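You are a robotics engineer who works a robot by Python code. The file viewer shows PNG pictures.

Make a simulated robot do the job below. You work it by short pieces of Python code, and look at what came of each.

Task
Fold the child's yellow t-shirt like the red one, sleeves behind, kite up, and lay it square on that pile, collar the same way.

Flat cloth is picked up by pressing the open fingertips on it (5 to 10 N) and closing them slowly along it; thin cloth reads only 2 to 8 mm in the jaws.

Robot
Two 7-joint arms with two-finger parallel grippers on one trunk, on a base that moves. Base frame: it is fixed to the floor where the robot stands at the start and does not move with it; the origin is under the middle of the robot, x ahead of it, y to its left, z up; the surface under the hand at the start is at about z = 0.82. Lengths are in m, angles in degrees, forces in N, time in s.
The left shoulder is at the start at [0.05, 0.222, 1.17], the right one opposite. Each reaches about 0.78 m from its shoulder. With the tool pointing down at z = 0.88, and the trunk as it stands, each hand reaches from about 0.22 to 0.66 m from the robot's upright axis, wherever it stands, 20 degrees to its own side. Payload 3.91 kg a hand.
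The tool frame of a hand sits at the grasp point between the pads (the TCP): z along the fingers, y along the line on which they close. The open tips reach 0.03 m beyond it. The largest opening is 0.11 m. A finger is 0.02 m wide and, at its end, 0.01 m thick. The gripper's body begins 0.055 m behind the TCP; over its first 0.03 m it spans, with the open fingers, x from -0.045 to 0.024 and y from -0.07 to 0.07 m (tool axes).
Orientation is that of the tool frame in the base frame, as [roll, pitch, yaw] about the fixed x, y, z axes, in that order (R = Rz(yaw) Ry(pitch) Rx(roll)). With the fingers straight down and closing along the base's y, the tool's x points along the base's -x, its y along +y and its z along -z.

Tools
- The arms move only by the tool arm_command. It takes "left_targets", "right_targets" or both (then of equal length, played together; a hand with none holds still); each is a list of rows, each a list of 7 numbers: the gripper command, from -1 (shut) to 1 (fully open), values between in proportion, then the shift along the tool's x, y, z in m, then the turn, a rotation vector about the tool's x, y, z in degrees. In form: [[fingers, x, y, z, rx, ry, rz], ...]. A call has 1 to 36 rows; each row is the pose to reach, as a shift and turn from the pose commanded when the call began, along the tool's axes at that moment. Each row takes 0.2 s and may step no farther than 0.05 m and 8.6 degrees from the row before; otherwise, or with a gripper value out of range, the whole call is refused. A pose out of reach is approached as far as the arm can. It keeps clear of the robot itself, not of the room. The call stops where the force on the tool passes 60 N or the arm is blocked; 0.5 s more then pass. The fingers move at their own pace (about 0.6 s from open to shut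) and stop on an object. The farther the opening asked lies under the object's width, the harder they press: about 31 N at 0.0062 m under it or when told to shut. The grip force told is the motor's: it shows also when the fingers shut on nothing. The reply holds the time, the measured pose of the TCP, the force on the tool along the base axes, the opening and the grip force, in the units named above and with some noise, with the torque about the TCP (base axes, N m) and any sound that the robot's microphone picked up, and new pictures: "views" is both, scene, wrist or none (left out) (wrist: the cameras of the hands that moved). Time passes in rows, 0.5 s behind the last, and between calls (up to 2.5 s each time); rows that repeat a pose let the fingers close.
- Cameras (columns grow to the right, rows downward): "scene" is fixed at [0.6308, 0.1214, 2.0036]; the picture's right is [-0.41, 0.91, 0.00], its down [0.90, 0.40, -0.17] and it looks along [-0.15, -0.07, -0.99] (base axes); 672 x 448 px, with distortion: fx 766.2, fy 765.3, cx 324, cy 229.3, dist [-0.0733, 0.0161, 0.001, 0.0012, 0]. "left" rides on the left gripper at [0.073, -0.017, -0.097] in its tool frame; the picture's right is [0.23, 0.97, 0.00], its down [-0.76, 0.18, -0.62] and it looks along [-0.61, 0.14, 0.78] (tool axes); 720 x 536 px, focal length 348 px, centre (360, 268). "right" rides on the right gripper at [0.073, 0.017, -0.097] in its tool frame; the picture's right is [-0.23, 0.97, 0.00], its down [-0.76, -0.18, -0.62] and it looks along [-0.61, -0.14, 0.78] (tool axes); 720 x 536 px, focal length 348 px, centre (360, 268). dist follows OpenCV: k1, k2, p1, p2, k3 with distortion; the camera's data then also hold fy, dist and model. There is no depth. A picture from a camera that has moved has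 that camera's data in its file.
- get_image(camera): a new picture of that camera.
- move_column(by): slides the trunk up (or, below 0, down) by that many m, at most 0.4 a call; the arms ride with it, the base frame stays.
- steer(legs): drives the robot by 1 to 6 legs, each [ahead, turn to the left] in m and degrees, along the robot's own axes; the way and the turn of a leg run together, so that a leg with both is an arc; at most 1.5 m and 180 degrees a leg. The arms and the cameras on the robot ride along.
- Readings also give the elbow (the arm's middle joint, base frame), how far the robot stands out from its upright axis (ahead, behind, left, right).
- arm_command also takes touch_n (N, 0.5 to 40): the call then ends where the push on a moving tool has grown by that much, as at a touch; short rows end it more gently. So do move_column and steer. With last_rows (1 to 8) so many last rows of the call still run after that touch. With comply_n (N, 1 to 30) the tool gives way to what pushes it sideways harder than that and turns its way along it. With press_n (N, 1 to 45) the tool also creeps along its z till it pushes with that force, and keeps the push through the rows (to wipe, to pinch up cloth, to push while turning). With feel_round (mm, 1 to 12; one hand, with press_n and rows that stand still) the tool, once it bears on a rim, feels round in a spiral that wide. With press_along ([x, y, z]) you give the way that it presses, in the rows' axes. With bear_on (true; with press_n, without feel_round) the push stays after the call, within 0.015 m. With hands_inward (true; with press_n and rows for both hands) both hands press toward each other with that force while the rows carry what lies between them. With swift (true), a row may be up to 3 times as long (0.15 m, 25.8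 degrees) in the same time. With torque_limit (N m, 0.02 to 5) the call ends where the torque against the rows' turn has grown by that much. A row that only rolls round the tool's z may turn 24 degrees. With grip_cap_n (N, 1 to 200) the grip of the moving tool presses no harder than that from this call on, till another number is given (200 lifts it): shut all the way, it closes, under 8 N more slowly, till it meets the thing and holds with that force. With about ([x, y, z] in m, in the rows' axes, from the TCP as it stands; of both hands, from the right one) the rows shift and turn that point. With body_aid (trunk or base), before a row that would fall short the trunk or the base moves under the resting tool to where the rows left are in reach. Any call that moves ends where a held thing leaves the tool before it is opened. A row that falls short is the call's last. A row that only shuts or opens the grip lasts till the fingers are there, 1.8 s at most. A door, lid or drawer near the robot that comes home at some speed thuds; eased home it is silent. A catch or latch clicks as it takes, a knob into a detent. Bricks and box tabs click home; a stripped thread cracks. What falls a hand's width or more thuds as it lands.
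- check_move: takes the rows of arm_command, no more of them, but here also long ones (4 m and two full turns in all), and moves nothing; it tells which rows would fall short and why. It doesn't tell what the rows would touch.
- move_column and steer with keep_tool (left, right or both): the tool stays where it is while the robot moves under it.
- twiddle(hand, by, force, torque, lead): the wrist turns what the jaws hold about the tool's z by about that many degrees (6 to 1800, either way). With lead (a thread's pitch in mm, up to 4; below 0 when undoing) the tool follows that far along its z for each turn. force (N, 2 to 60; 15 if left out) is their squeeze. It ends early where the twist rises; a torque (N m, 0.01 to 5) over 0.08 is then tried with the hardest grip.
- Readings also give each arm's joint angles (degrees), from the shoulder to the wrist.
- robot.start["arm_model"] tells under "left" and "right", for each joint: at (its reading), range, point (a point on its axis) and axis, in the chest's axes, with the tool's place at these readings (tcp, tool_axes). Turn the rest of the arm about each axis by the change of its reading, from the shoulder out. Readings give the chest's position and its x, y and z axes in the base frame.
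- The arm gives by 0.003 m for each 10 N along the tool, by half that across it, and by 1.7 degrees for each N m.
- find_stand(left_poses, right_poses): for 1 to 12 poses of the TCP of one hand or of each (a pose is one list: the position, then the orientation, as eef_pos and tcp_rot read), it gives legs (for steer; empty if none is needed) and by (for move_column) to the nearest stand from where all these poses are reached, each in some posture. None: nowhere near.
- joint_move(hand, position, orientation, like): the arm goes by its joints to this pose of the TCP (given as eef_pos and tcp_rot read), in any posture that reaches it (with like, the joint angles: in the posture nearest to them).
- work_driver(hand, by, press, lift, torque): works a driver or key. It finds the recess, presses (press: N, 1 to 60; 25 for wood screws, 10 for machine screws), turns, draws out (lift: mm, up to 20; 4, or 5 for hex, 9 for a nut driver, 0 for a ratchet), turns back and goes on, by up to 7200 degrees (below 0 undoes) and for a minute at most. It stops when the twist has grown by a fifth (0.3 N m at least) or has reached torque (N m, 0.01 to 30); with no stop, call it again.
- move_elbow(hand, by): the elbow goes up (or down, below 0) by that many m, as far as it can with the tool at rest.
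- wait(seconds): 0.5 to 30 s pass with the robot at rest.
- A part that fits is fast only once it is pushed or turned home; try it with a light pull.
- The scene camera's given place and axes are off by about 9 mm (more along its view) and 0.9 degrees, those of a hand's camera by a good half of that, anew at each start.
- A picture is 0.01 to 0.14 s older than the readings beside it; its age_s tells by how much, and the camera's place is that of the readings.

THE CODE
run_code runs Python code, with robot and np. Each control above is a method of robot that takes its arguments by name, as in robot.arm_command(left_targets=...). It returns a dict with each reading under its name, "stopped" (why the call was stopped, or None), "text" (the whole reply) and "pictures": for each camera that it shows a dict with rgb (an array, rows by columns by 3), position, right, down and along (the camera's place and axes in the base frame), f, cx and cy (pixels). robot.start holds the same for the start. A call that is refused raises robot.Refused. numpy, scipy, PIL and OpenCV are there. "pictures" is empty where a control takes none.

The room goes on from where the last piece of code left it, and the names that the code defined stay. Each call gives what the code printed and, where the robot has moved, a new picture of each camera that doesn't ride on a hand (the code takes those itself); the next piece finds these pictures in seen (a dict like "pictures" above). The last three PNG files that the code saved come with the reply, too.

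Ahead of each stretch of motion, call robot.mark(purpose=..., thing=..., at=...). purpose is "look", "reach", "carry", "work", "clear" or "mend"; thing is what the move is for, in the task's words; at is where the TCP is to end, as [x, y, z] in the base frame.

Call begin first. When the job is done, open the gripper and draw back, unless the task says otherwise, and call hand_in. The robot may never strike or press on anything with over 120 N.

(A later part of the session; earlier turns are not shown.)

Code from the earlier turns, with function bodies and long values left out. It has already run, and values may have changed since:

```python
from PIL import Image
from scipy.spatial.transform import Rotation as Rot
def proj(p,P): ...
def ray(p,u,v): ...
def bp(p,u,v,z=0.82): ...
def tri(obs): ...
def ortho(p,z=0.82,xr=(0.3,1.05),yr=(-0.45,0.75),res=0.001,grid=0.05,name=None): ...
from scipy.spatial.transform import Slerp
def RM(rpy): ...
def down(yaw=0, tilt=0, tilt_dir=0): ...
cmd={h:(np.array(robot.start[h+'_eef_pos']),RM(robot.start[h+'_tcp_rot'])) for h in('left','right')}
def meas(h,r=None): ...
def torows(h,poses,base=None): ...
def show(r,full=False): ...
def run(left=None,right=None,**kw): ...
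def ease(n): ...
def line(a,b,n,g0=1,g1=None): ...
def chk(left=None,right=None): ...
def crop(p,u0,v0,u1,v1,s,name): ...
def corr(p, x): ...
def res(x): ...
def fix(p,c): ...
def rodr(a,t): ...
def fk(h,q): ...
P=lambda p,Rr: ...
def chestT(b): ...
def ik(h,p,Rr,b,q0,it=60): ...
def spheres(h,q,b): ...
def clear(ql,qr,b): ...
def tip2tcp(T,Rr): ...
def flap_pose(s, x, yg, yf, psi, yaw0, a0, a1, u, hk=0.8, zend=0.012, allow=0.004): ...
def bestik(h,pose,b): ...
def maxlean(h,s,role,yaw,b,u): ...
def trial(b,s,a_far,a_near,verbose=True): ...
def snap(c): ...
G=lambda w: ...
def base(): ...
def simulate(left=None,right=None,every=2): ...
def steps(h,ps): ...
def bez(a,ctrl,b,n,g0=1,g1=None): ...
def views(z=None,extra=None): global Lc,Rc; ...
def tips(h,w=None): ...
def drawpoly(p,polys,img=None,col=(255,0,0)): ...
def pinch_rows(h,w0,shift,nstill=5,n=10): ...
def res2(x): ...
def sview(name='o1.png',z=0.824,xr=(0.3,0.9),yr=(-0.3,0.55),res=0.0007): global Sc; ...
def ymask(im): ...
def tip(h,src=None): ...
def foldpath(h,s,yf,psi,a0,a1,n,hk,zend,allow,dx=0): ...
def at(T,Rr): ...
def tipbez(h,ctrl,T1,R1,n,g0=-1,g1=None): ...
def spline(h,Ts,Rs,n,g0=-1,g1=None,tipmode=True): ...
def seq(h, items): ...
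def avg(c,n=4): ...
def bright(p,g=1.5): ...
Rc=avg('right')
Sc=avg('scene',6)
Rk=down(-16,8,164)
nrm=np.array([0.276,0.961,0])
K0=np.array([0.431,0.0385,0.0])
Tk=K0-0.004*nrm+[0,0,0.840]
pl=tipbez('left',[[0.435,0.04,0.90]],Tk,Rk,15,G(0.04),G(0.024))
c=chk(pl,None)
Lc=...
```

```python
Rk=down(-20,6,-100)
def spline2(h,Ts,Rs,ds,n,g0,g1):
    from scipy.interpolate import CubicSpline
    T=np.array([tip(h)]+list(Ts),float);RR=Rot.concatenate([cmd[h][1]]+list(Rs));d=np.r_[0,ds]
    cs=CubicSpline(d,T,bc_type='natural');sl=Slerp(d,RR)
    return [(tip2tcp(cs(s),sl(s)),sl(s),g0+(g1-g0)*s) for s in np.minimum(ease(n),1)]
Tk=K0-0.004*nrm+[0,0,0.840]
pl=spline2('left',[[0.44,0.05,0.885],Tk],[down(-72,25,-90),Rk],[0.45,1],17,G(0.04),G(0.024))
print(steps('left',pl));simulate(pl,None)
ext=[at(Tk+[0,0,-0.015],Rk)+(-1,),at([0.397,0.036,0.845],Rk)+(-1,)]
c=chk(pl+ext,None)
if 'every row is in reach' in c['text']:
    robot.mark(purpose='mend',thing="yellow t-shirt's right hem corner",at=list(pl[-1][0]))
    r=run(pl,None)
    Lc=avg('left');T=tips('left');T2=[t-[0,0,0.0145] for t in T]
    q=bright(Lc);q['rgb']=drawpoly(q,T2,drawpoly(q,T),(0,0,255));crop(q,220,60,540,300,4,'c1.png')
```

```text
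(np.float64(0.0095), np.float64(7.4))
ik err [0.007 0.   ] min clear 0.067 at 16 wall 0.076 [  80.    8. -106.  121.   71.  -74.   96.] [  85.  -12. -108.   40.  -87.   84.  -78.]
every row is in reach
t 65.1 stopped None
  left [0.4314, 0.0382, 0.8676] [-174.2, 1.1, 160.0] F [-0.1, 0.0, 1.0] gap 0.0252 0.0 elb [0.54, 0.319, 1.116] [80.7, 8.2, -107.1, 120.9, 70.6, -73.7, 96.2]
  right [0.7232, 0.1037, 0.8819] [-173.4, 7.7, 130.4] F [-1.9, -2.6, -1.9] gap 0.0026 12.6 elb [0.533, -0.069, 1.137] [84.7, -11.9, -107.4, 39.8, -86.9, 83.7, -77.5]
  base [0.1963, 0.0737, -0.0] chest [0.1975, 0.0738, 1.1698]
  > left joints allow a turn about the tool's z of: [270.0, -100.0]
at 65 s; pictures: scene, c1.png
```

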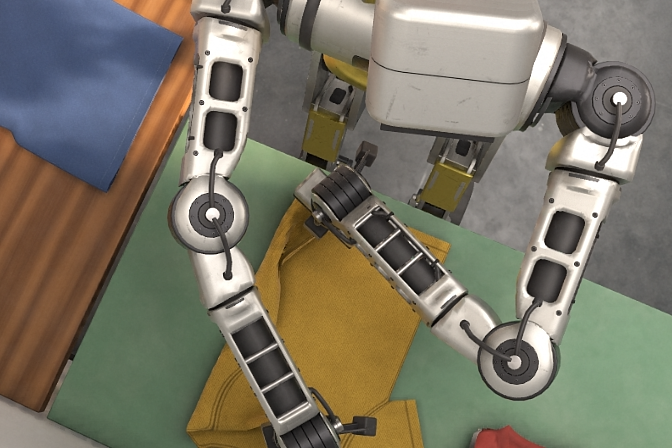

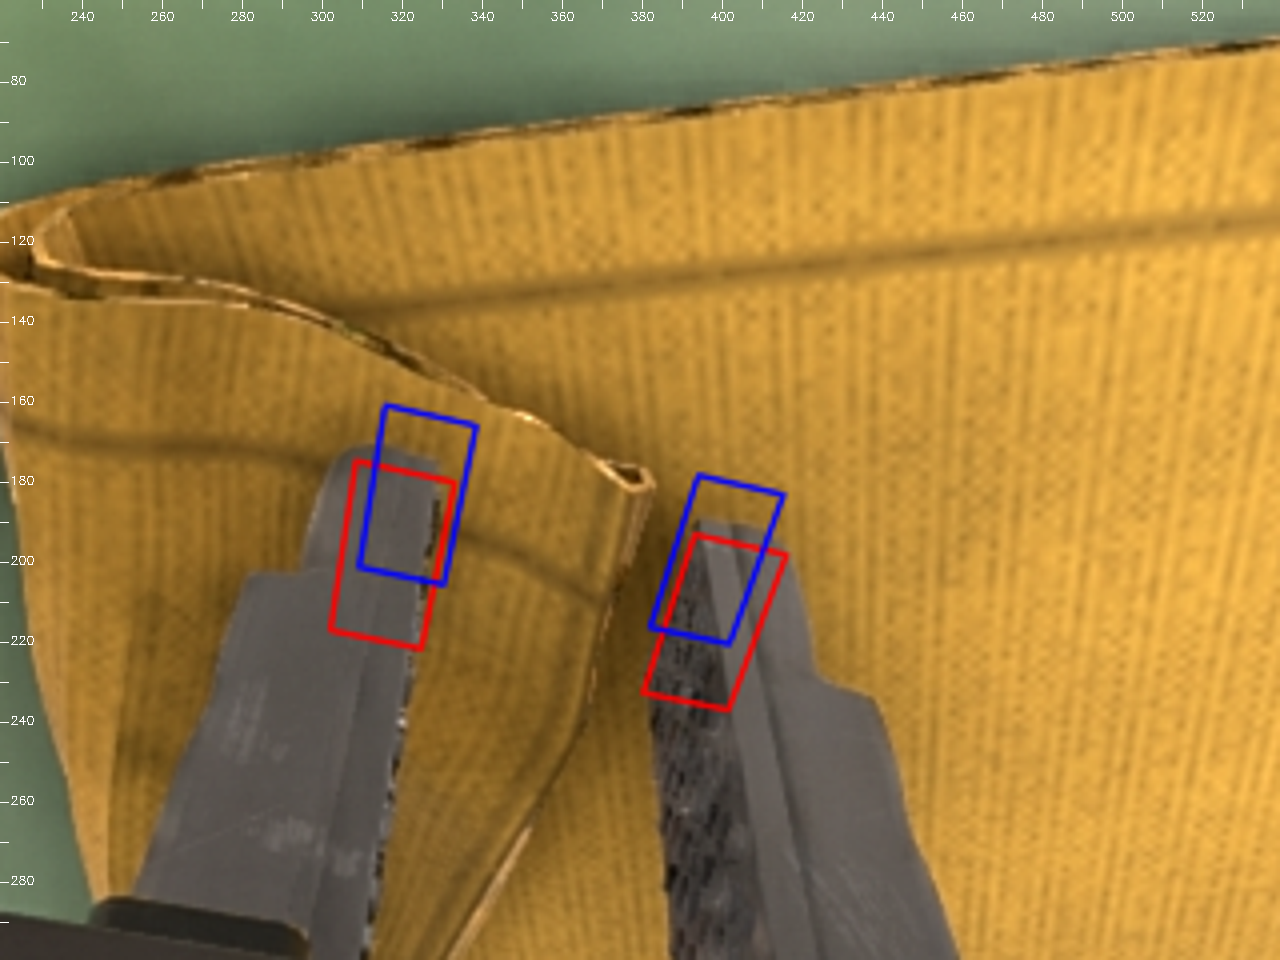

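```python
off=tip('left')-tip('left',meas('left'));print(off)
Tk=K0-0.003*nrm+[0.001,0,0.8265]+off
pl=tipbez('left',[],Tk,Rk,3,G(0.024))
for i,w in enumerate([0.019,0.014,0.009,0.004,0]):
    pl.append((tip2tcp(Tk+nrm*0.005*(i+1)/5,Rk),Rk,G(w)))
pl.append((tip2tcp(Tk+nrm*0.005+[0,0,0.001],Rk),Rk,-1))
robot.mark(purpose='mend',thing="yellow t-shirt's right hem corner",at=list(pl[-1][0]))
r=run(pl,None)
Lc=avg('left');crop(bright(Lc),220,60,540,300,4,'c1.png')
```

```text
[-0.00100552 -0.00049918  0.00224092]
t 67.7 stopped None
  left [0.4327, 0.0428, 0.8576] [-174.1, 1.2, 160.1] F [-0.3, -0.2, 2.2] gap 0.0024 31.2 elb [0.538, 0.325, 1.11] [79.7, 9.2, -108.3, 120.8, 68.9, -72.8, 95.6]
  right [0.7232, 0.1036, 0.8819] [-173.4, 7.7, 130.4] F [-1.8, -2.5, -1.9] gap 0.0026 12.1 elb [0.533, -0.069, 1.137] [84.7, -11.9, -107.4, 39.8, -87.0, 83.7, -77.5]
  base [0.1963, 0.0737, -0.0] chest [0.1975, 0.0737, 1.1698]
  > left joints allow a turn about the tool's z of: [280.0, -100.0]
at 68 s; pictures: scene, c1.png
```

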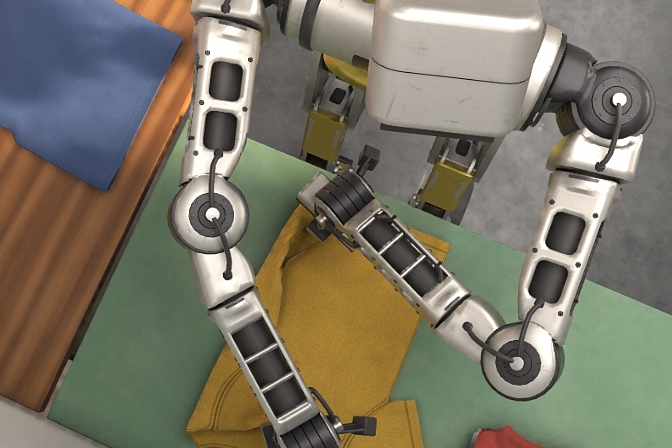

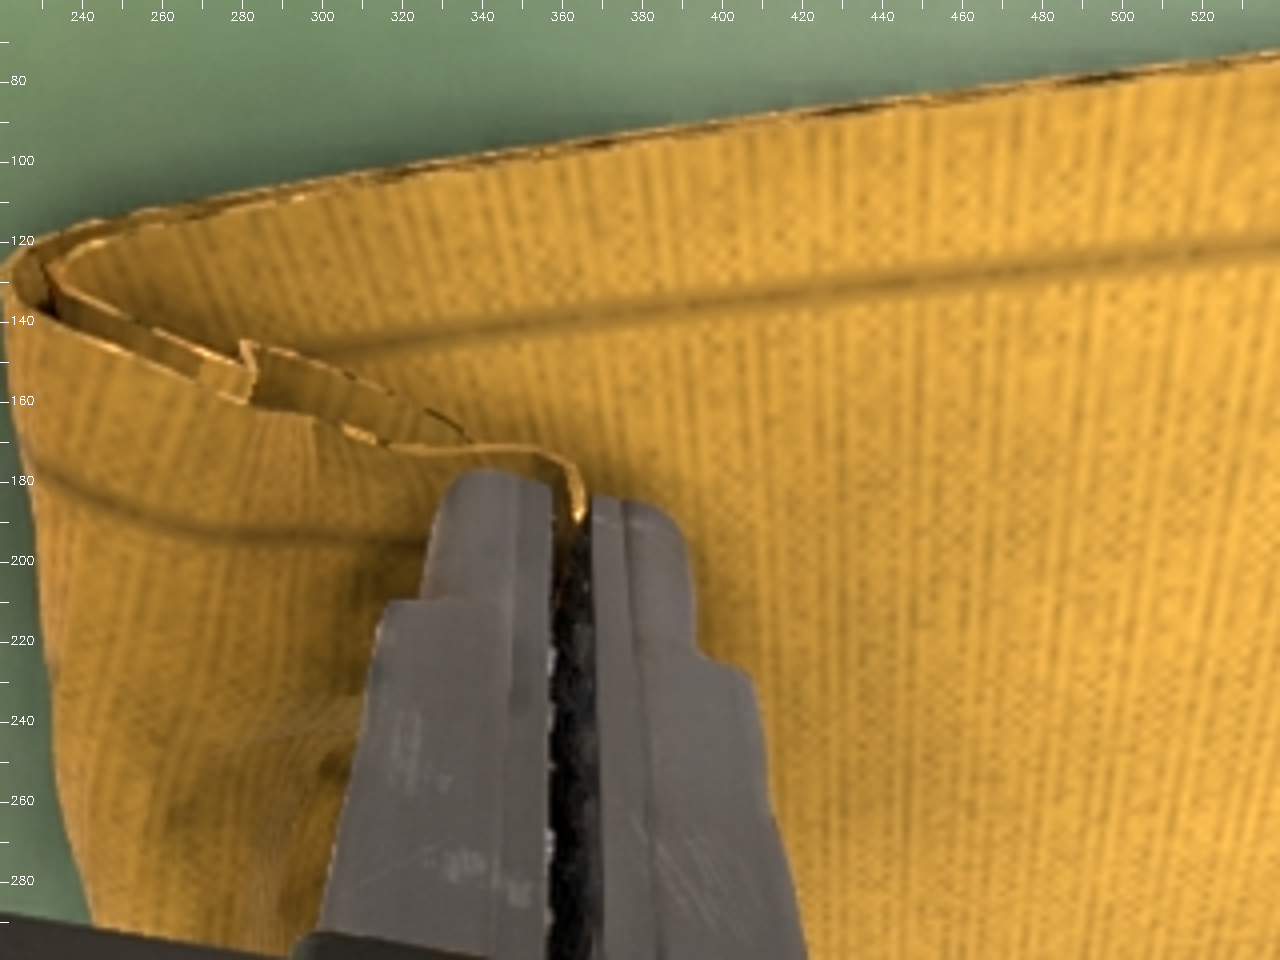

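```python
Rk2=down(-6,14,-92)
pl=spline2('left',[[0.412,0.036,0.850],[0.396,0.037,0.838]],[down(-12,10,-95),Rk2],[0.55,1],9,-1,-1)
simulate(pl,None);c=chk(pl,None)
if 'every row is in reach' in c['text']:
    robot.mark(purpose='mend',thing="yellow t-shirt's right hem corner",at=list(pl[-1][0]))
    r=run(pl,None);views();sview()
```

```text
ik err [0. 0.] min clear 0.077 at 0 wall 0.076 [  75.   13. -108.  131.   58.  -72.  117.] [  85.  -12. -107.   40.  -87.   84.  -78.]
left hand would fall short: row 9 (row 9: the arm would meet the robot's body; short by 0.004 m and 1.0 degrees; the last pose is in reach with the trunk moved by -0.05 m; with body_aid the robot looks for a place from which the rows are in reach)
at 68 s; pictures: scene
```

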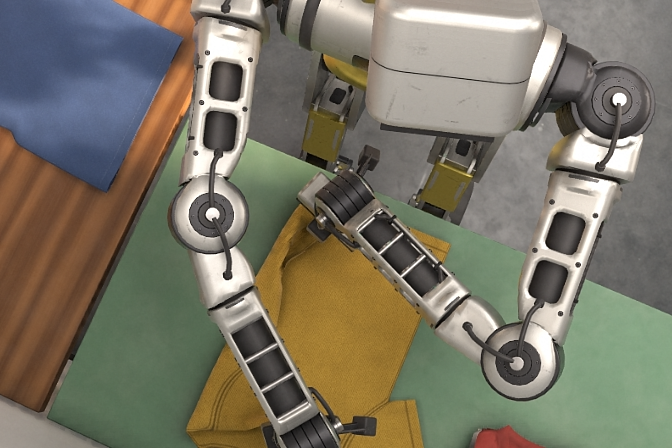

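```python
Rk2=down(-8,14,-118)
pl=spline2('left',[[0.412,0.036,0.850],[0.396,0.037,0.838]],[down(-14,10,-110),Rk2],[0.55,1],9,-1,-1)
c=chk(pl,None)
if 'every row is in reach' in c['text']:
    robot.mark(purpose='mend',thing="yellow t-shirt's right hem corner",at=list(pl[-1][0]))
    r=run(pl,None);views();sview()
```

```text
every row is in reach
t 70.0 stopped None
  left [0.4001, 0.0427, 0.8651] [-167.2, -4.7, 171.6] F [-0.6, -0.6, 0.3] gap 0.0023 30.8 elb [0.531, 0.346, 1.0919] [75.7, 13.3, -106.3, 126.3, 67.5, -69.4, 108.4]
  right [0.7233, 0.1035, 0.8819] [-173.4, 7.7, 130.4] F [-2.2, -2.4, -1.9] gap 0.0026 12.9 elb [0.533, -0.069, 1.138] [84.7, -11.9, -107.5, 39.7, -87.0, 83.6, -77.6]
  base [0.1963, 0.0737, -0.0] chest [0.1976, 0.0736, 1.1703]
  > left joints allow a turn about the tool's z of: [310.0, -90.0]
at 70 s; pictures: scene, w.png, o1.png
```

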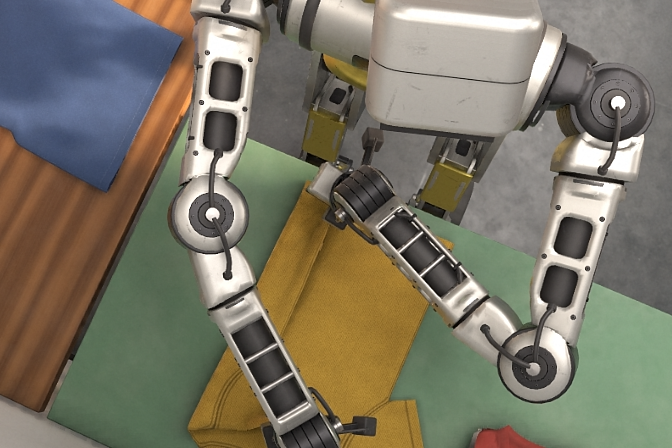

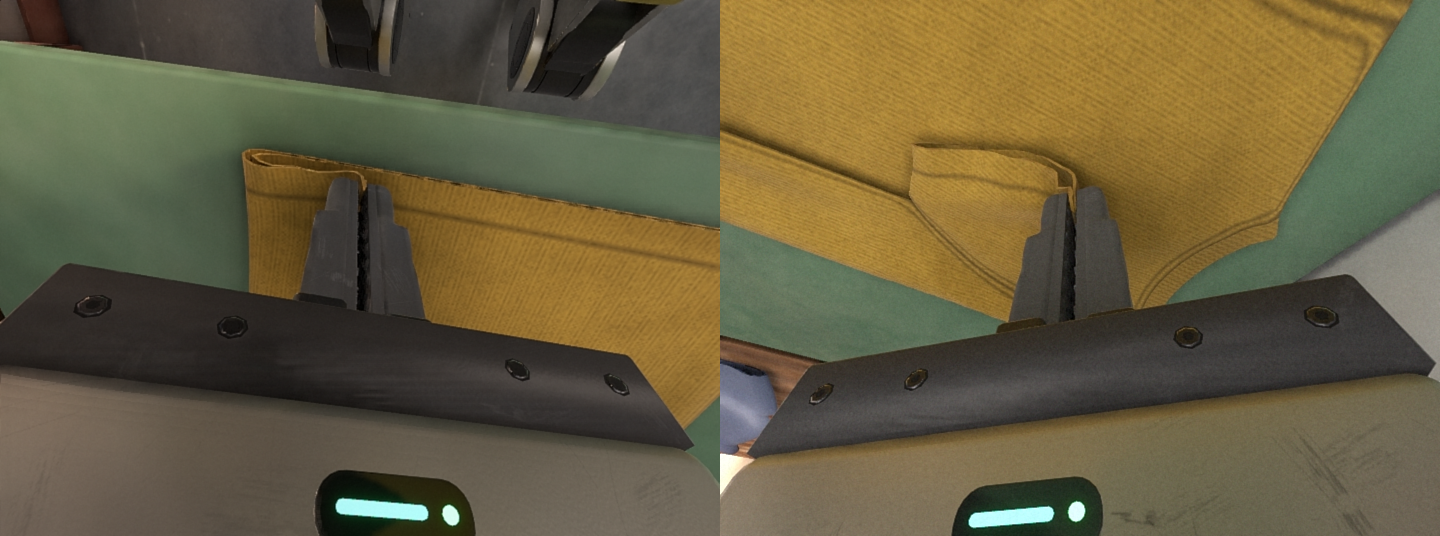

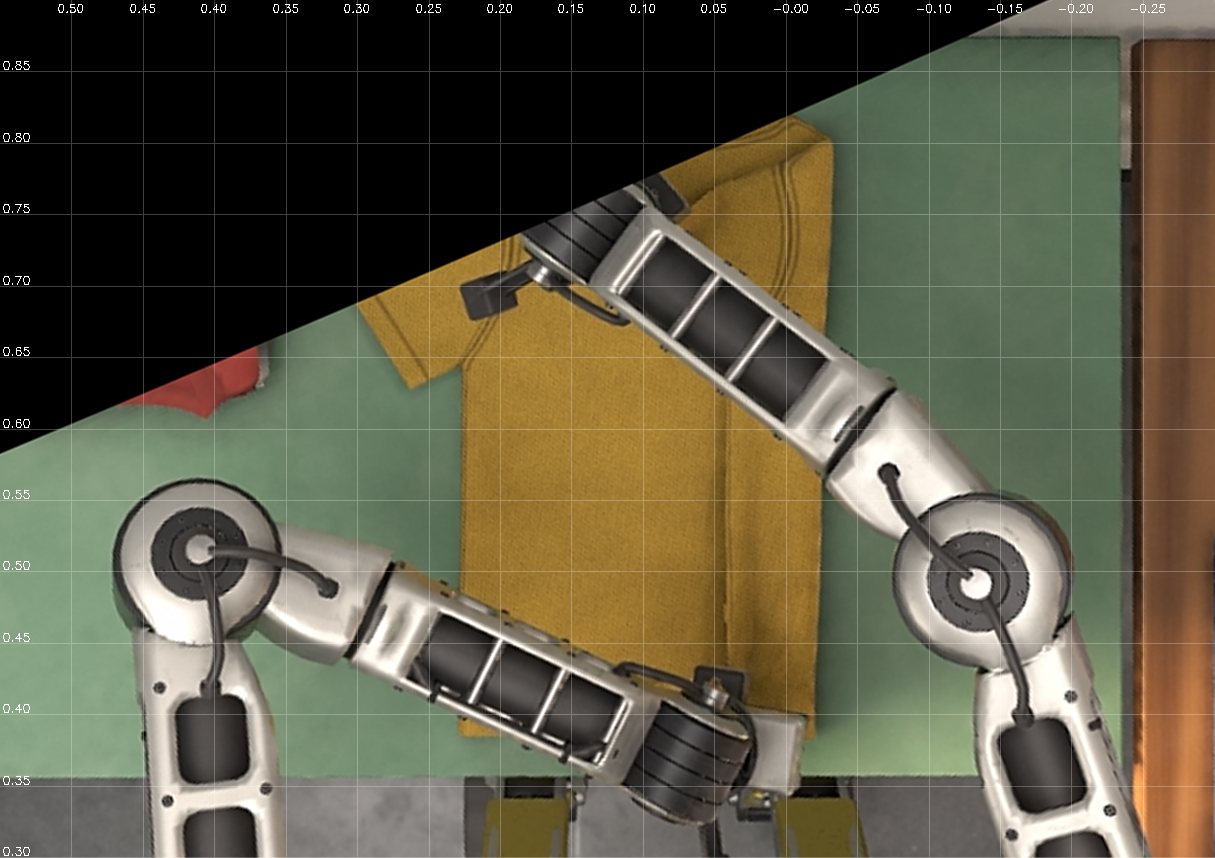

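```python
pl=seq('left',[([0,0.002,-0.001],None,0.010),([0.001,0.008,0],None,0.018),([0.003,0.018,0.004],None,0.024),([0.008,0.030,0.016],None,0.024),([0.016,0.045,0.032],None,0.024),([0.026,0.06,0.048],None,0.024),([0.032,0.07,0.056],None,0.024)])
pr=seq('right',[([0,0.004,-0.008],None,0.010),([0.003,0.010,-0.012],None,0.018),([0.005,0.016,-0.008],None,0.024),([0.004,0.020,0.008],None,0.024),([-0.004,0.018,0.028],None,0.024),([-0.016,0.012,0.046],None,0.024),([-0.026,0.006,0.056],None,0.024)])
simulate(pl,pr);c=chk(pl,pr)
if 'every row is in reach' in c['text']:
    robot.mark(purpose='clear',thing="yellow t-shirt's right side",at=list(pr[-1][0]))
    r=run(pl,pr);views();sview()
```

```text
ik err [0. 0.] min clear 0.082 at 2 wall 0.071 [  85.   32. -101.  136.   80.  -70.   97.] [  91.   -6. -103.   55.  -86.   89.  -69.]
every row is in reach
t 71.9 stopped None
  left [0.4318, 0.1132, 0.9212] [-167.1, -4.6, 171.4] F [-1.4, -0.3, -0.1] gap 0.0242 0.1 elb [0.511, 0.433, 1.144] [85.2, 31.1, -101.4, 135.6, 80.2, -70.0, 96.9]
  right [0.6978, 0.1093, 0.9376] [-173.4, 7.7, 130.4] F [-1.5, -1.2, -2.2] gap 0.0236 0.1 elb [0.541, -0.094, 1.175] [92.0, -6.8, -104.4, 54.8, -84.8, 88.1, -69.0]
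  base [0.1962, 0.0737, -0.0] chest [0.1976, 0.0738, 1.17]
  > left joints allow a turn about the tool's z of: [270.0, -80.0]
  > right joints allow a turn about the tool's z of: [240.0, -100.0]
at 72 s; pictures: scene, w.png, o1.png
```

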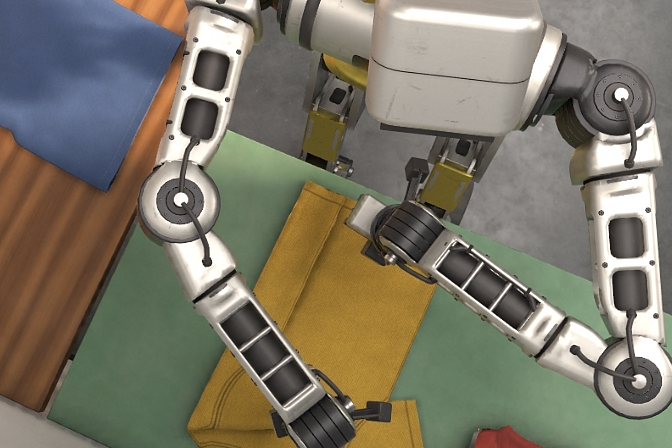

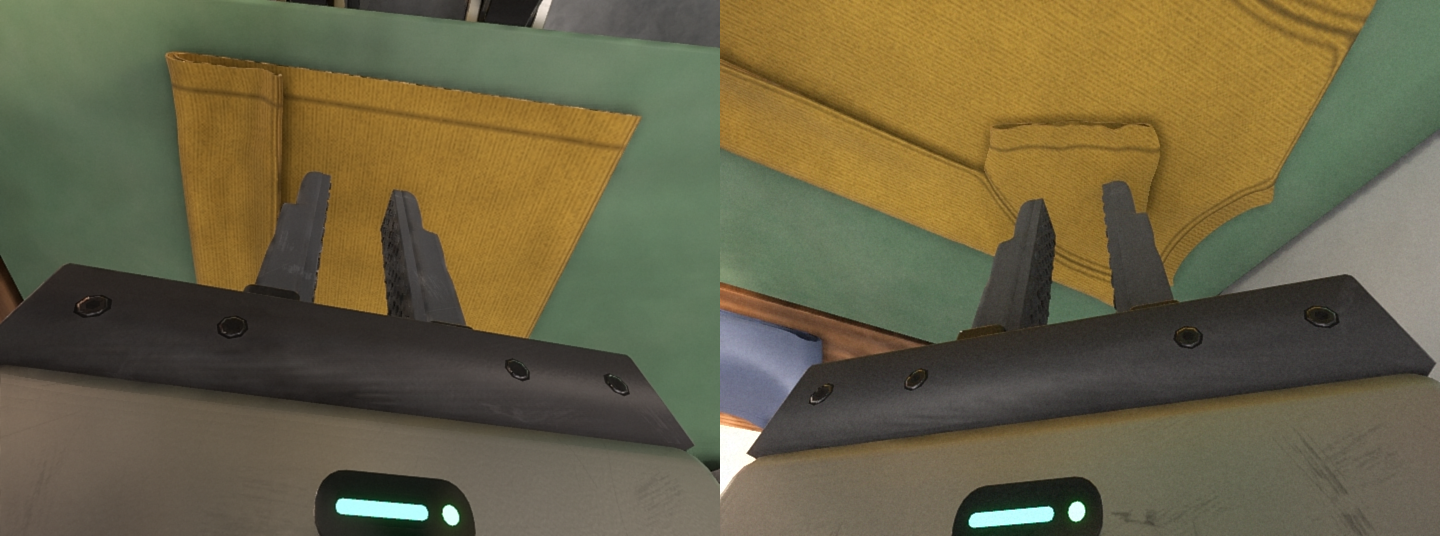

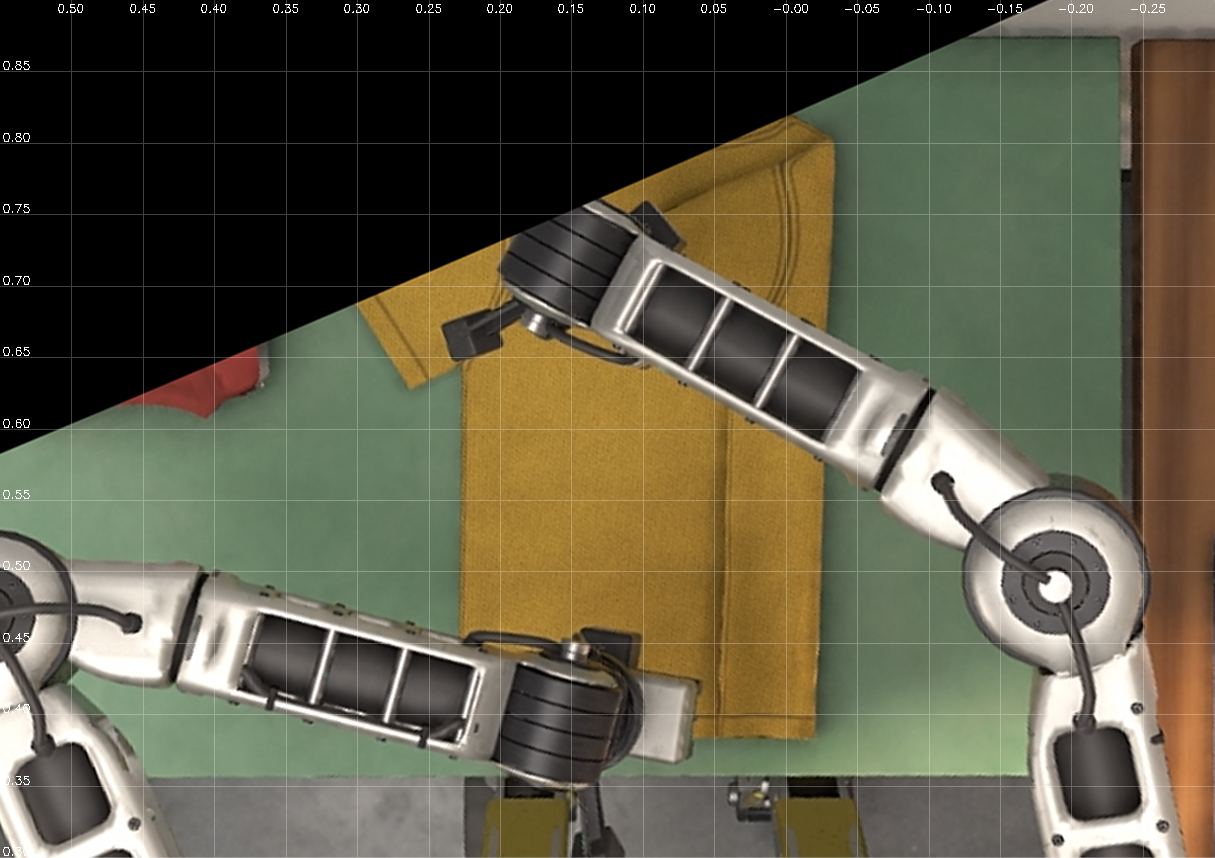

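```python
Bc=bp(Lc,641,116,0.824);print('hem corner',Bc,'edge',bp(Lc,533,337,0.824))
print('right sleeve tip',bp(Rc,432,126,0.83),bp(Rc,270,126,0.83))
W=0.024
no=np.array([0.86,0.51,0]);te=np.array([-0.51,0.86,0])
Gt=np.array([0.719,0.318,0])
Ts=Gt-0.013*te-(0.003+W/2)*no; Th=np.array([Bc[0]+0.012,Bc[1]-0.003-W/2,0])
Rs=down(-59.3);Rh=down(0,7,180)
print(Ts,Th)
pl=spline2('left',[[0.48,0.25,0.915],[0.62,0.31,0.90],Ts+[0,0,0.848]],[down(-25,8,-118),down(-48),Rs],[0.3,0.62,1],18,G(W),G(W))
pr=spline2('right',[[0.65,0.07,0.915],[0.52,0.09,0.905],Th+[0,0,0.848]],[down(-42,6,-90),down(-22,5,180),Rh],[0.3,0.62,1],18,G(W),G(W))
print(steps('left',pl),steps('right',pr));simulate(pl,pr)
fl=[at(Ts+[0,0,0.822],Rs)+(-1,),at([0.703,0.24,0.905],down(-35))+(-1,),at([0.706,0.15,0.935],down(0,8,180))+(-1,),at([0.708,0.08,0.905],down(30,8,110))+(-1,),at([0.708,0.025,0.85],down(50,10,90))+(-1,)]
fr=[at(Th+[0,0,0.822],Rh)+(-1,),at([0.397,0.185,0.855],Rh)+(-1,),at([0.397,0.15,0.868],down(0,14,130))+(-1,),at([0.397,0.125,0.858],down(0,25,110))+(-1,),at([0.397,0.114,0.84],down(0,35,105))+(-1,)]
simulate(pl+fl,pr+fr);c=chk(pl+fl,pr+fr)
```

```text
hem corner [0.38497876 0.22904526 0.824     ] edge [0.53037636 0.23036202 0.824     ]
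right sleeve tip [0.72554363 0.12223658 0.83      ] [0.64287054 0.07709489 0.83      ]
[0.71273 0.29917 0.     ] [0.39697876 0.21404526 0.        ]
(np.float64(0.0345), np.float64(5.27)) (np.float64(0.0311), np.float64(4.7))
ik err [0. 0.] min clear 0.072 at 6 wall 0.084 [  86.   38. -104.   79.   90.  -73.  -18.] [  78.  -15. -102.   98.  -97.   80.  -67.]
ik err [0. 0.] min clear 0.072 at 6 wall 0.084 [  85.  -15. -109.   40.   94.  -83.  105.] [  64.   32. -103.  132. -123.   51.  -77.]
every row is in reach
at 72 s; pictures: scene
```

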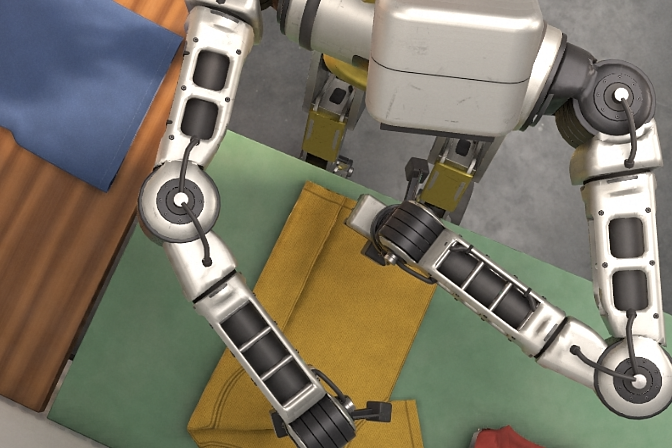

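```python
robot.mark(purpose='reach',thing="yellow t-shirt's left sleeve and hem corner",at=list(pl[-1][0]))
r=run(pl,pr)
def footprints(z=0.823,zoom=3):
    global Lc,Rc
    Lc=avg('left',2);Rc=avg('right',2);ims=[]
    for h,p in(('left',Lc),('right',Rc)):
        T=tips(h);dz=min(t[:,2].min() for t in T)-z
        q=bright(p,1.3);im=drawpoly(q,[t-[0,0,dz] for t in T],drawpoly(q,T),(0,0,255))
        ims.append(np.array(Image.fromarray(im[60:300,240:480]).resize((240*zoom,240*zoom),Image.BICUBIC)))
    Image.fromarray(np.hstack(ims)).save('f.png')
footprints();views()
```

```text
t 76.1 stopped None
  left [0.713, 0.3, 0.8768] [-180.0, 0.1, 120.8] F [-0.6, 0.3, -0.2] gap 0.0242 0.0 elb [0.491, 0.466, 1.149] [85.7, 38.5, -103.5, 79.1, 89.8, -73.4, -18.2]
  right [0.4011, 0.2142, 0.878] [-179.6, -7.2, -179.9] F [0.4, -1.2, -0.6] gap 0.0236 0.0 elb [0.525, -0.046, 1.134] [83.4, -16.3, -105.8, 96.9, -91.3, 74.5, -66.9]
  base [0.1963, 0.0737, -0.0] chest [0.1976, 0.0737, 1.1718]
  > left joints allow a turn about the tool's z of: [150.0, -190.0]
  > right joints allow a turn about the tool's z of: [240.0, -100.0]
at 76 s; pictures: scene, f.png, w.png
```

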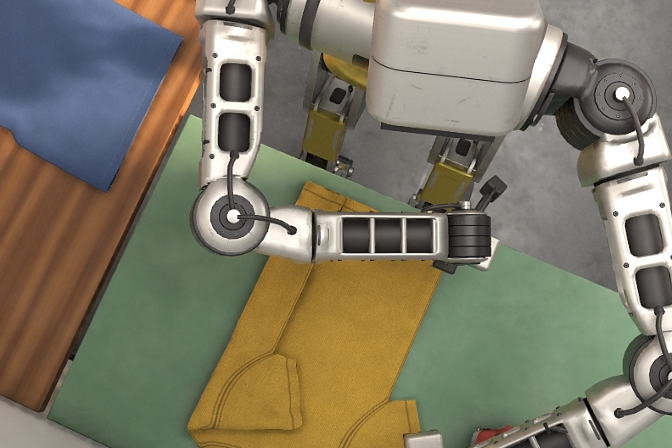

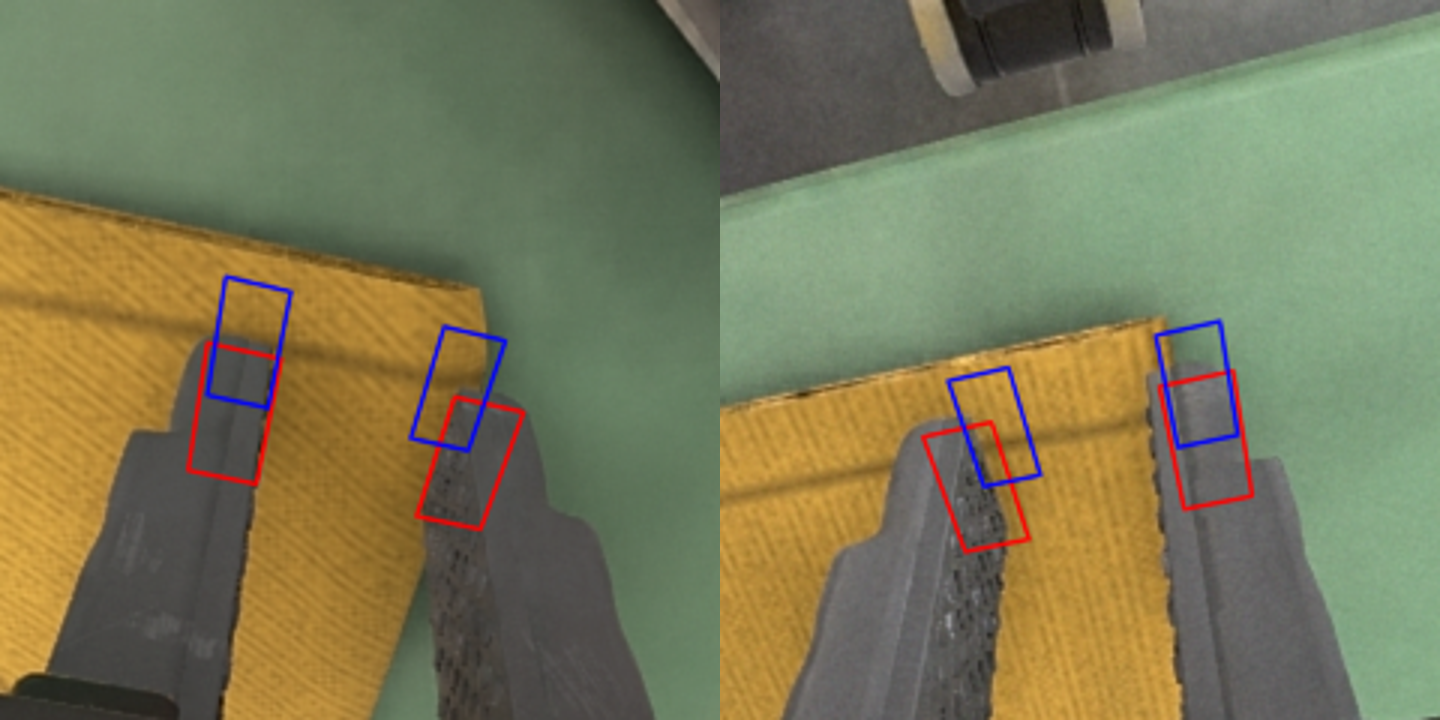

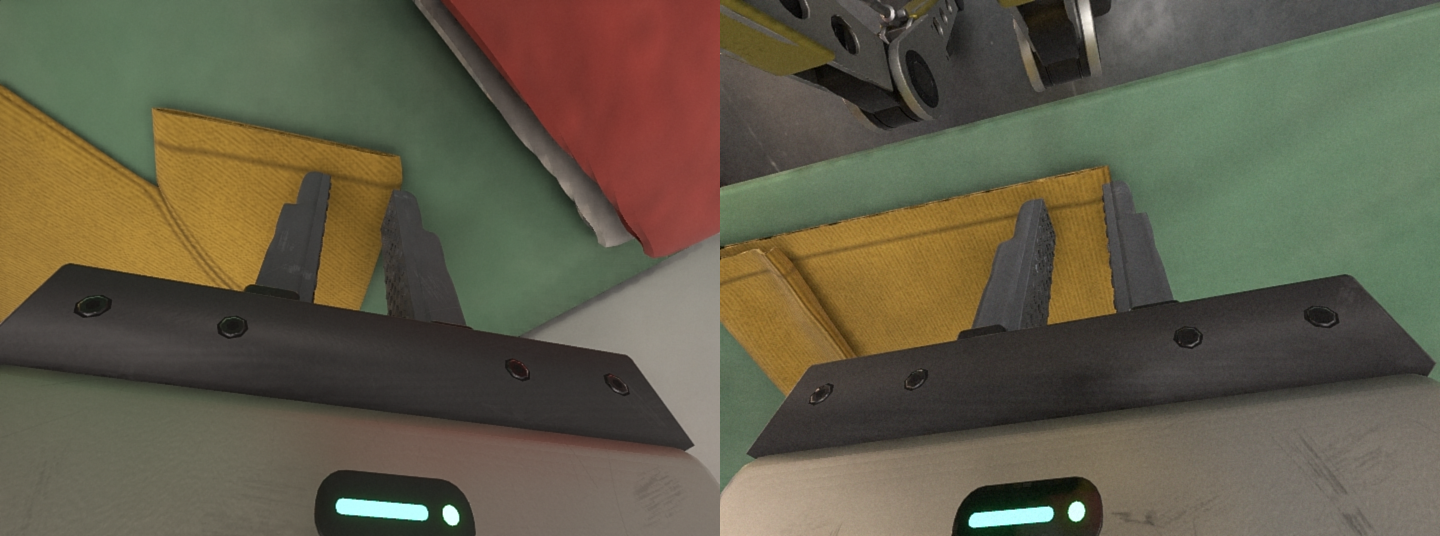

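```python
Ts2=Ts+0.003*no+0.002*te
pl=tipbez('left',[],Ts2+[0,0,0.826],Rs,4,G(W));pr=tipbez('right',[],Th+[0,-0.0005,0.8265],Rh,4,G(W))
robot.mark(purpose='reach',thing="yellow t-shirt's left sleeve and hem corner",at=list(pl[-1][0]))
r=run(pl,pr)
def pinch2(h,w0,shift,n=6,nstill=4):
    p,Rr=cmd[h];shift=np.array(shift,float);o=[(p,Rr,G(w0))]*nstill
    for i in range(1,n+1): o.append((p+shift*min(1,(i+0.3)/n),Rr,G(w0*(1-i/n))))
    return o+[(p+shift,Rr,-1)]
robot.mark(purpose='work',thing="pinch the yellow t-shirt's left sleeve and hem corner",at=list(pl[-1][0]))
r=run(pinch2('left',W,-0.011*no),pinch2('right',W,[0,-0.011,0]),press_n=7)
print(tip('left'),tip('right'))
footprints();sview();
```

```text
t 77.4 stopped None
  left [0.7144, 0.3031, 0.8554] [180.0, 0.1, 120.9] F [0.1, -0.4, 0.8] gap 0.0242 0.1 elb [0.492, 0.463, 1.138] [83.2, 37.8, -103.7, 76.9, 88.7, -71.3, -19.2]
  right [0.4013, 0.2143, 0.857] [-179.6, -7.1, -179.9] F [-0.8, -2.0, -0.8] gap 0.0236 0.1 elb [0.523, -0.045, 1.123] [81.3, -16.8, -108.5, 95.3, -93.2, 72.6, -67.4]
  base [0.1963, 0.0737, -0.0] chest [0.1975, 0.0737, 1.1718]
  > left joints allow a turn about the tool's z of: [150.0, -190.0]
  > right joints allow a turn about the tool's z of: [240.0, -100.0]
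t 79.7 stopped None
  left [0.7066, 0.2974, 0.8527] [179.6, -0.2, 120.8] F [2.7, 1.1, 7.3] gap 0.0035 24.5 elb [0.491, 0.464, 1.137] [82.9, 38.1, -103.9, 79.2, 87.4, -71.1, -16.9]
  right [0.3995, 0.2049, 0.8528] [179.7, -7.2, 179.8] F [-0.4, 1.3, 6.4] gap 0.0 23.8 elb [0.526, -0.054, 1.122] [81.1, -14.9, -109.3, 97.8, -94.4, 71.3, -66.1]
  base [0.1963, 0.0738, -0.0] chest [0.1969, 0.0736, 1.1718]
  > left joints allow a turn about the tool's z of: [150.0, -190.0]
  > right joints allow a turn about the tool's z of: [240.0, -100.0]
[0.70672628 0.29759719 0.82270091] [0.39574063 0.2050702  0.82303697]
at 80 s; pictures: scene, f.png, o1.png
```

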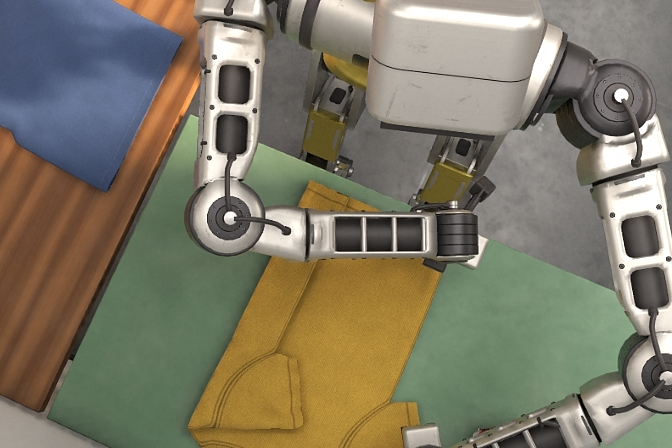

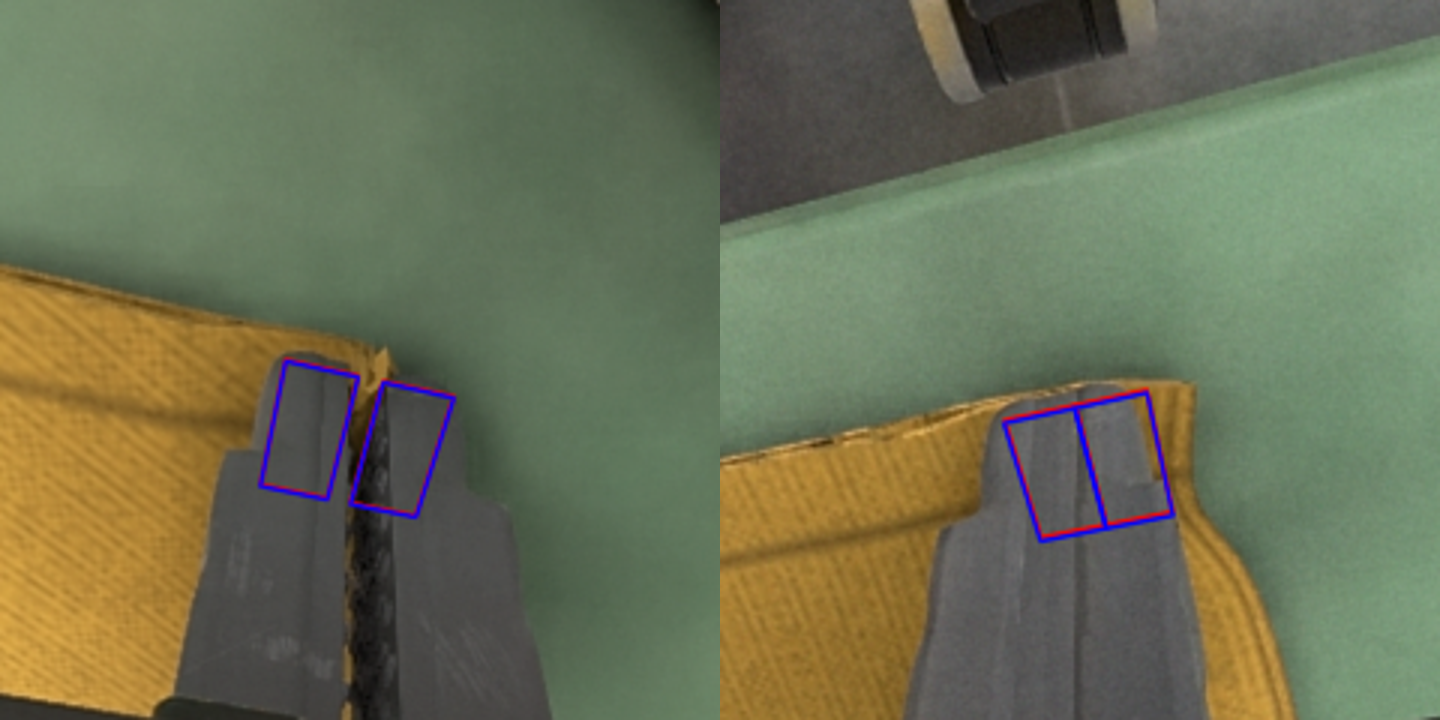

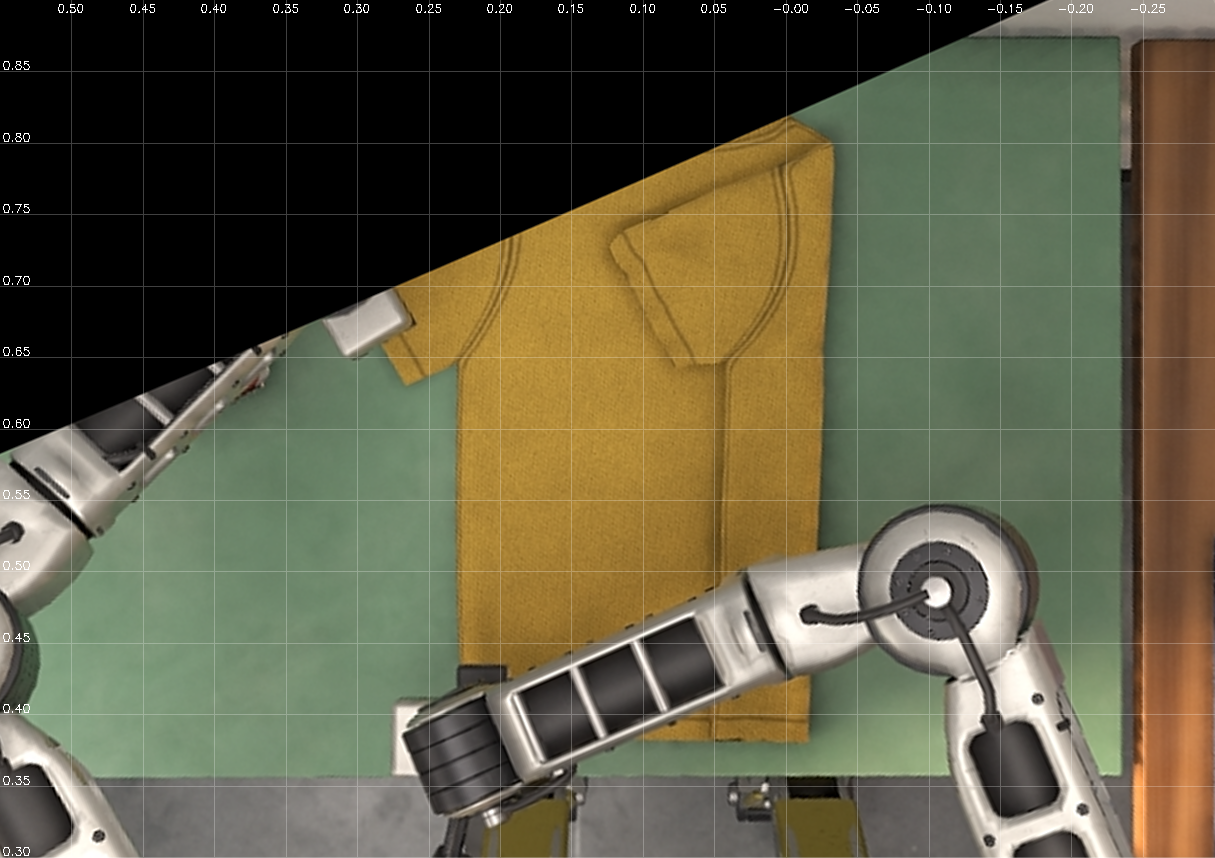

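```python
Rh=down(0,0,180)
W2=0.032
pr=spline2('right',[[0.398,0.205,0.836],[0.400,0.207,0.840]],[down(0,4,180),Rh],[0.6,1],4,-1,-1)
pr=[(p,R_,g) for (p,R_,_),g in zip(pr,[-1,G(0.01),G(0.024),G(W2)])]
c=chk(None,pr+[at([0.398,0.2,0.822],Rh)+(-1,)])
if 'every row is in reach' in c['text']:
    robot.mark(purpose='mend',thing="yellow t-shirt's left hem corner",at=list(pr[-1][0]))
    r=run(None,pr);footprints();views()
```

```text
right hand would fall short: row 5 (row 5: the arm would meet the robot's body; short by 0.018 m and 0.0 degrees; the last pose is in reach with the trunk moved by -0.05 m; with body_aid the robot looks for a place from which the rows are in reach)
at 80 s; pictures: scene
```

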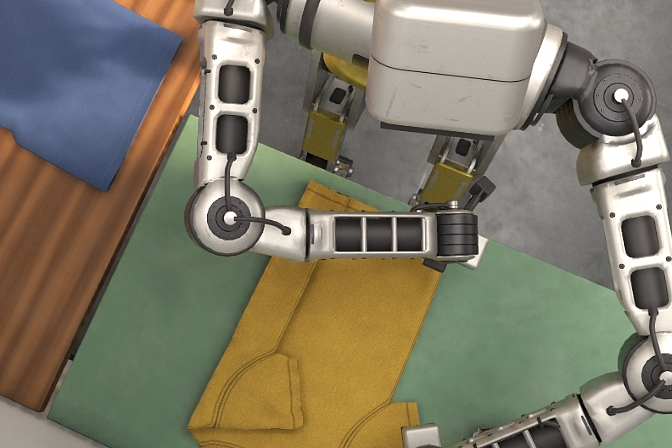

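```python
Rh=down(0,3,180)
pr=spline2('right',[[0.398,0.205,0.834],[0.402,0.207,0.838]],[down(0,5,180),Rh],[0.6,1],4,-1,-1)
pr=[(p,R_,g) for (p,R_,_),g in zip(pr,[-1,G(0.01),G(0.024),G(W2)])]
c=chk(None,pr+[at([0.401,0.205,0.819],Rh)+(-1,),at([0.401,0.185,0.819],Rh)+(-1,)])
if 'every row is in reach' in c['text']:
    robot.mark(purpose='mend',thing="yellow t-shirt's left hem corner",at=list(pr[-1][0]))
    r=run(None,pr);footprints();views()
```

```text
every row is in reach
t 80.8 stopped None
  left [0.7065, 0.2974, 0.8527] [179.7, -0.2, 120.8] F [2.8, 0.5, 6.5] gap 0.0035 23.8 elb [0.491, 0.464, 1.137] [82.9, 38.1, -103.9, 79.3, 87.4, -71.1, -16.9]
  right [0.4034, 0.2052, 0.8643] [-179.3, -2.9, -179.9] F [-1.7, 0.2, -1.8] gap 0.0324 0.1 elb [0.525, -0.046, 1.136] [83.9, -16.6, -108.9, 99.2, -95.8, 73.4, -63.0]
  base [0.1963, 0.0737, -0.0] chest [0.1971, 0.0736, 1.1718]
  > right joints allow a turn about the tool's z of: [240.0, -100.0]
at 81 s; pictures: scene, f.png, w.png
```

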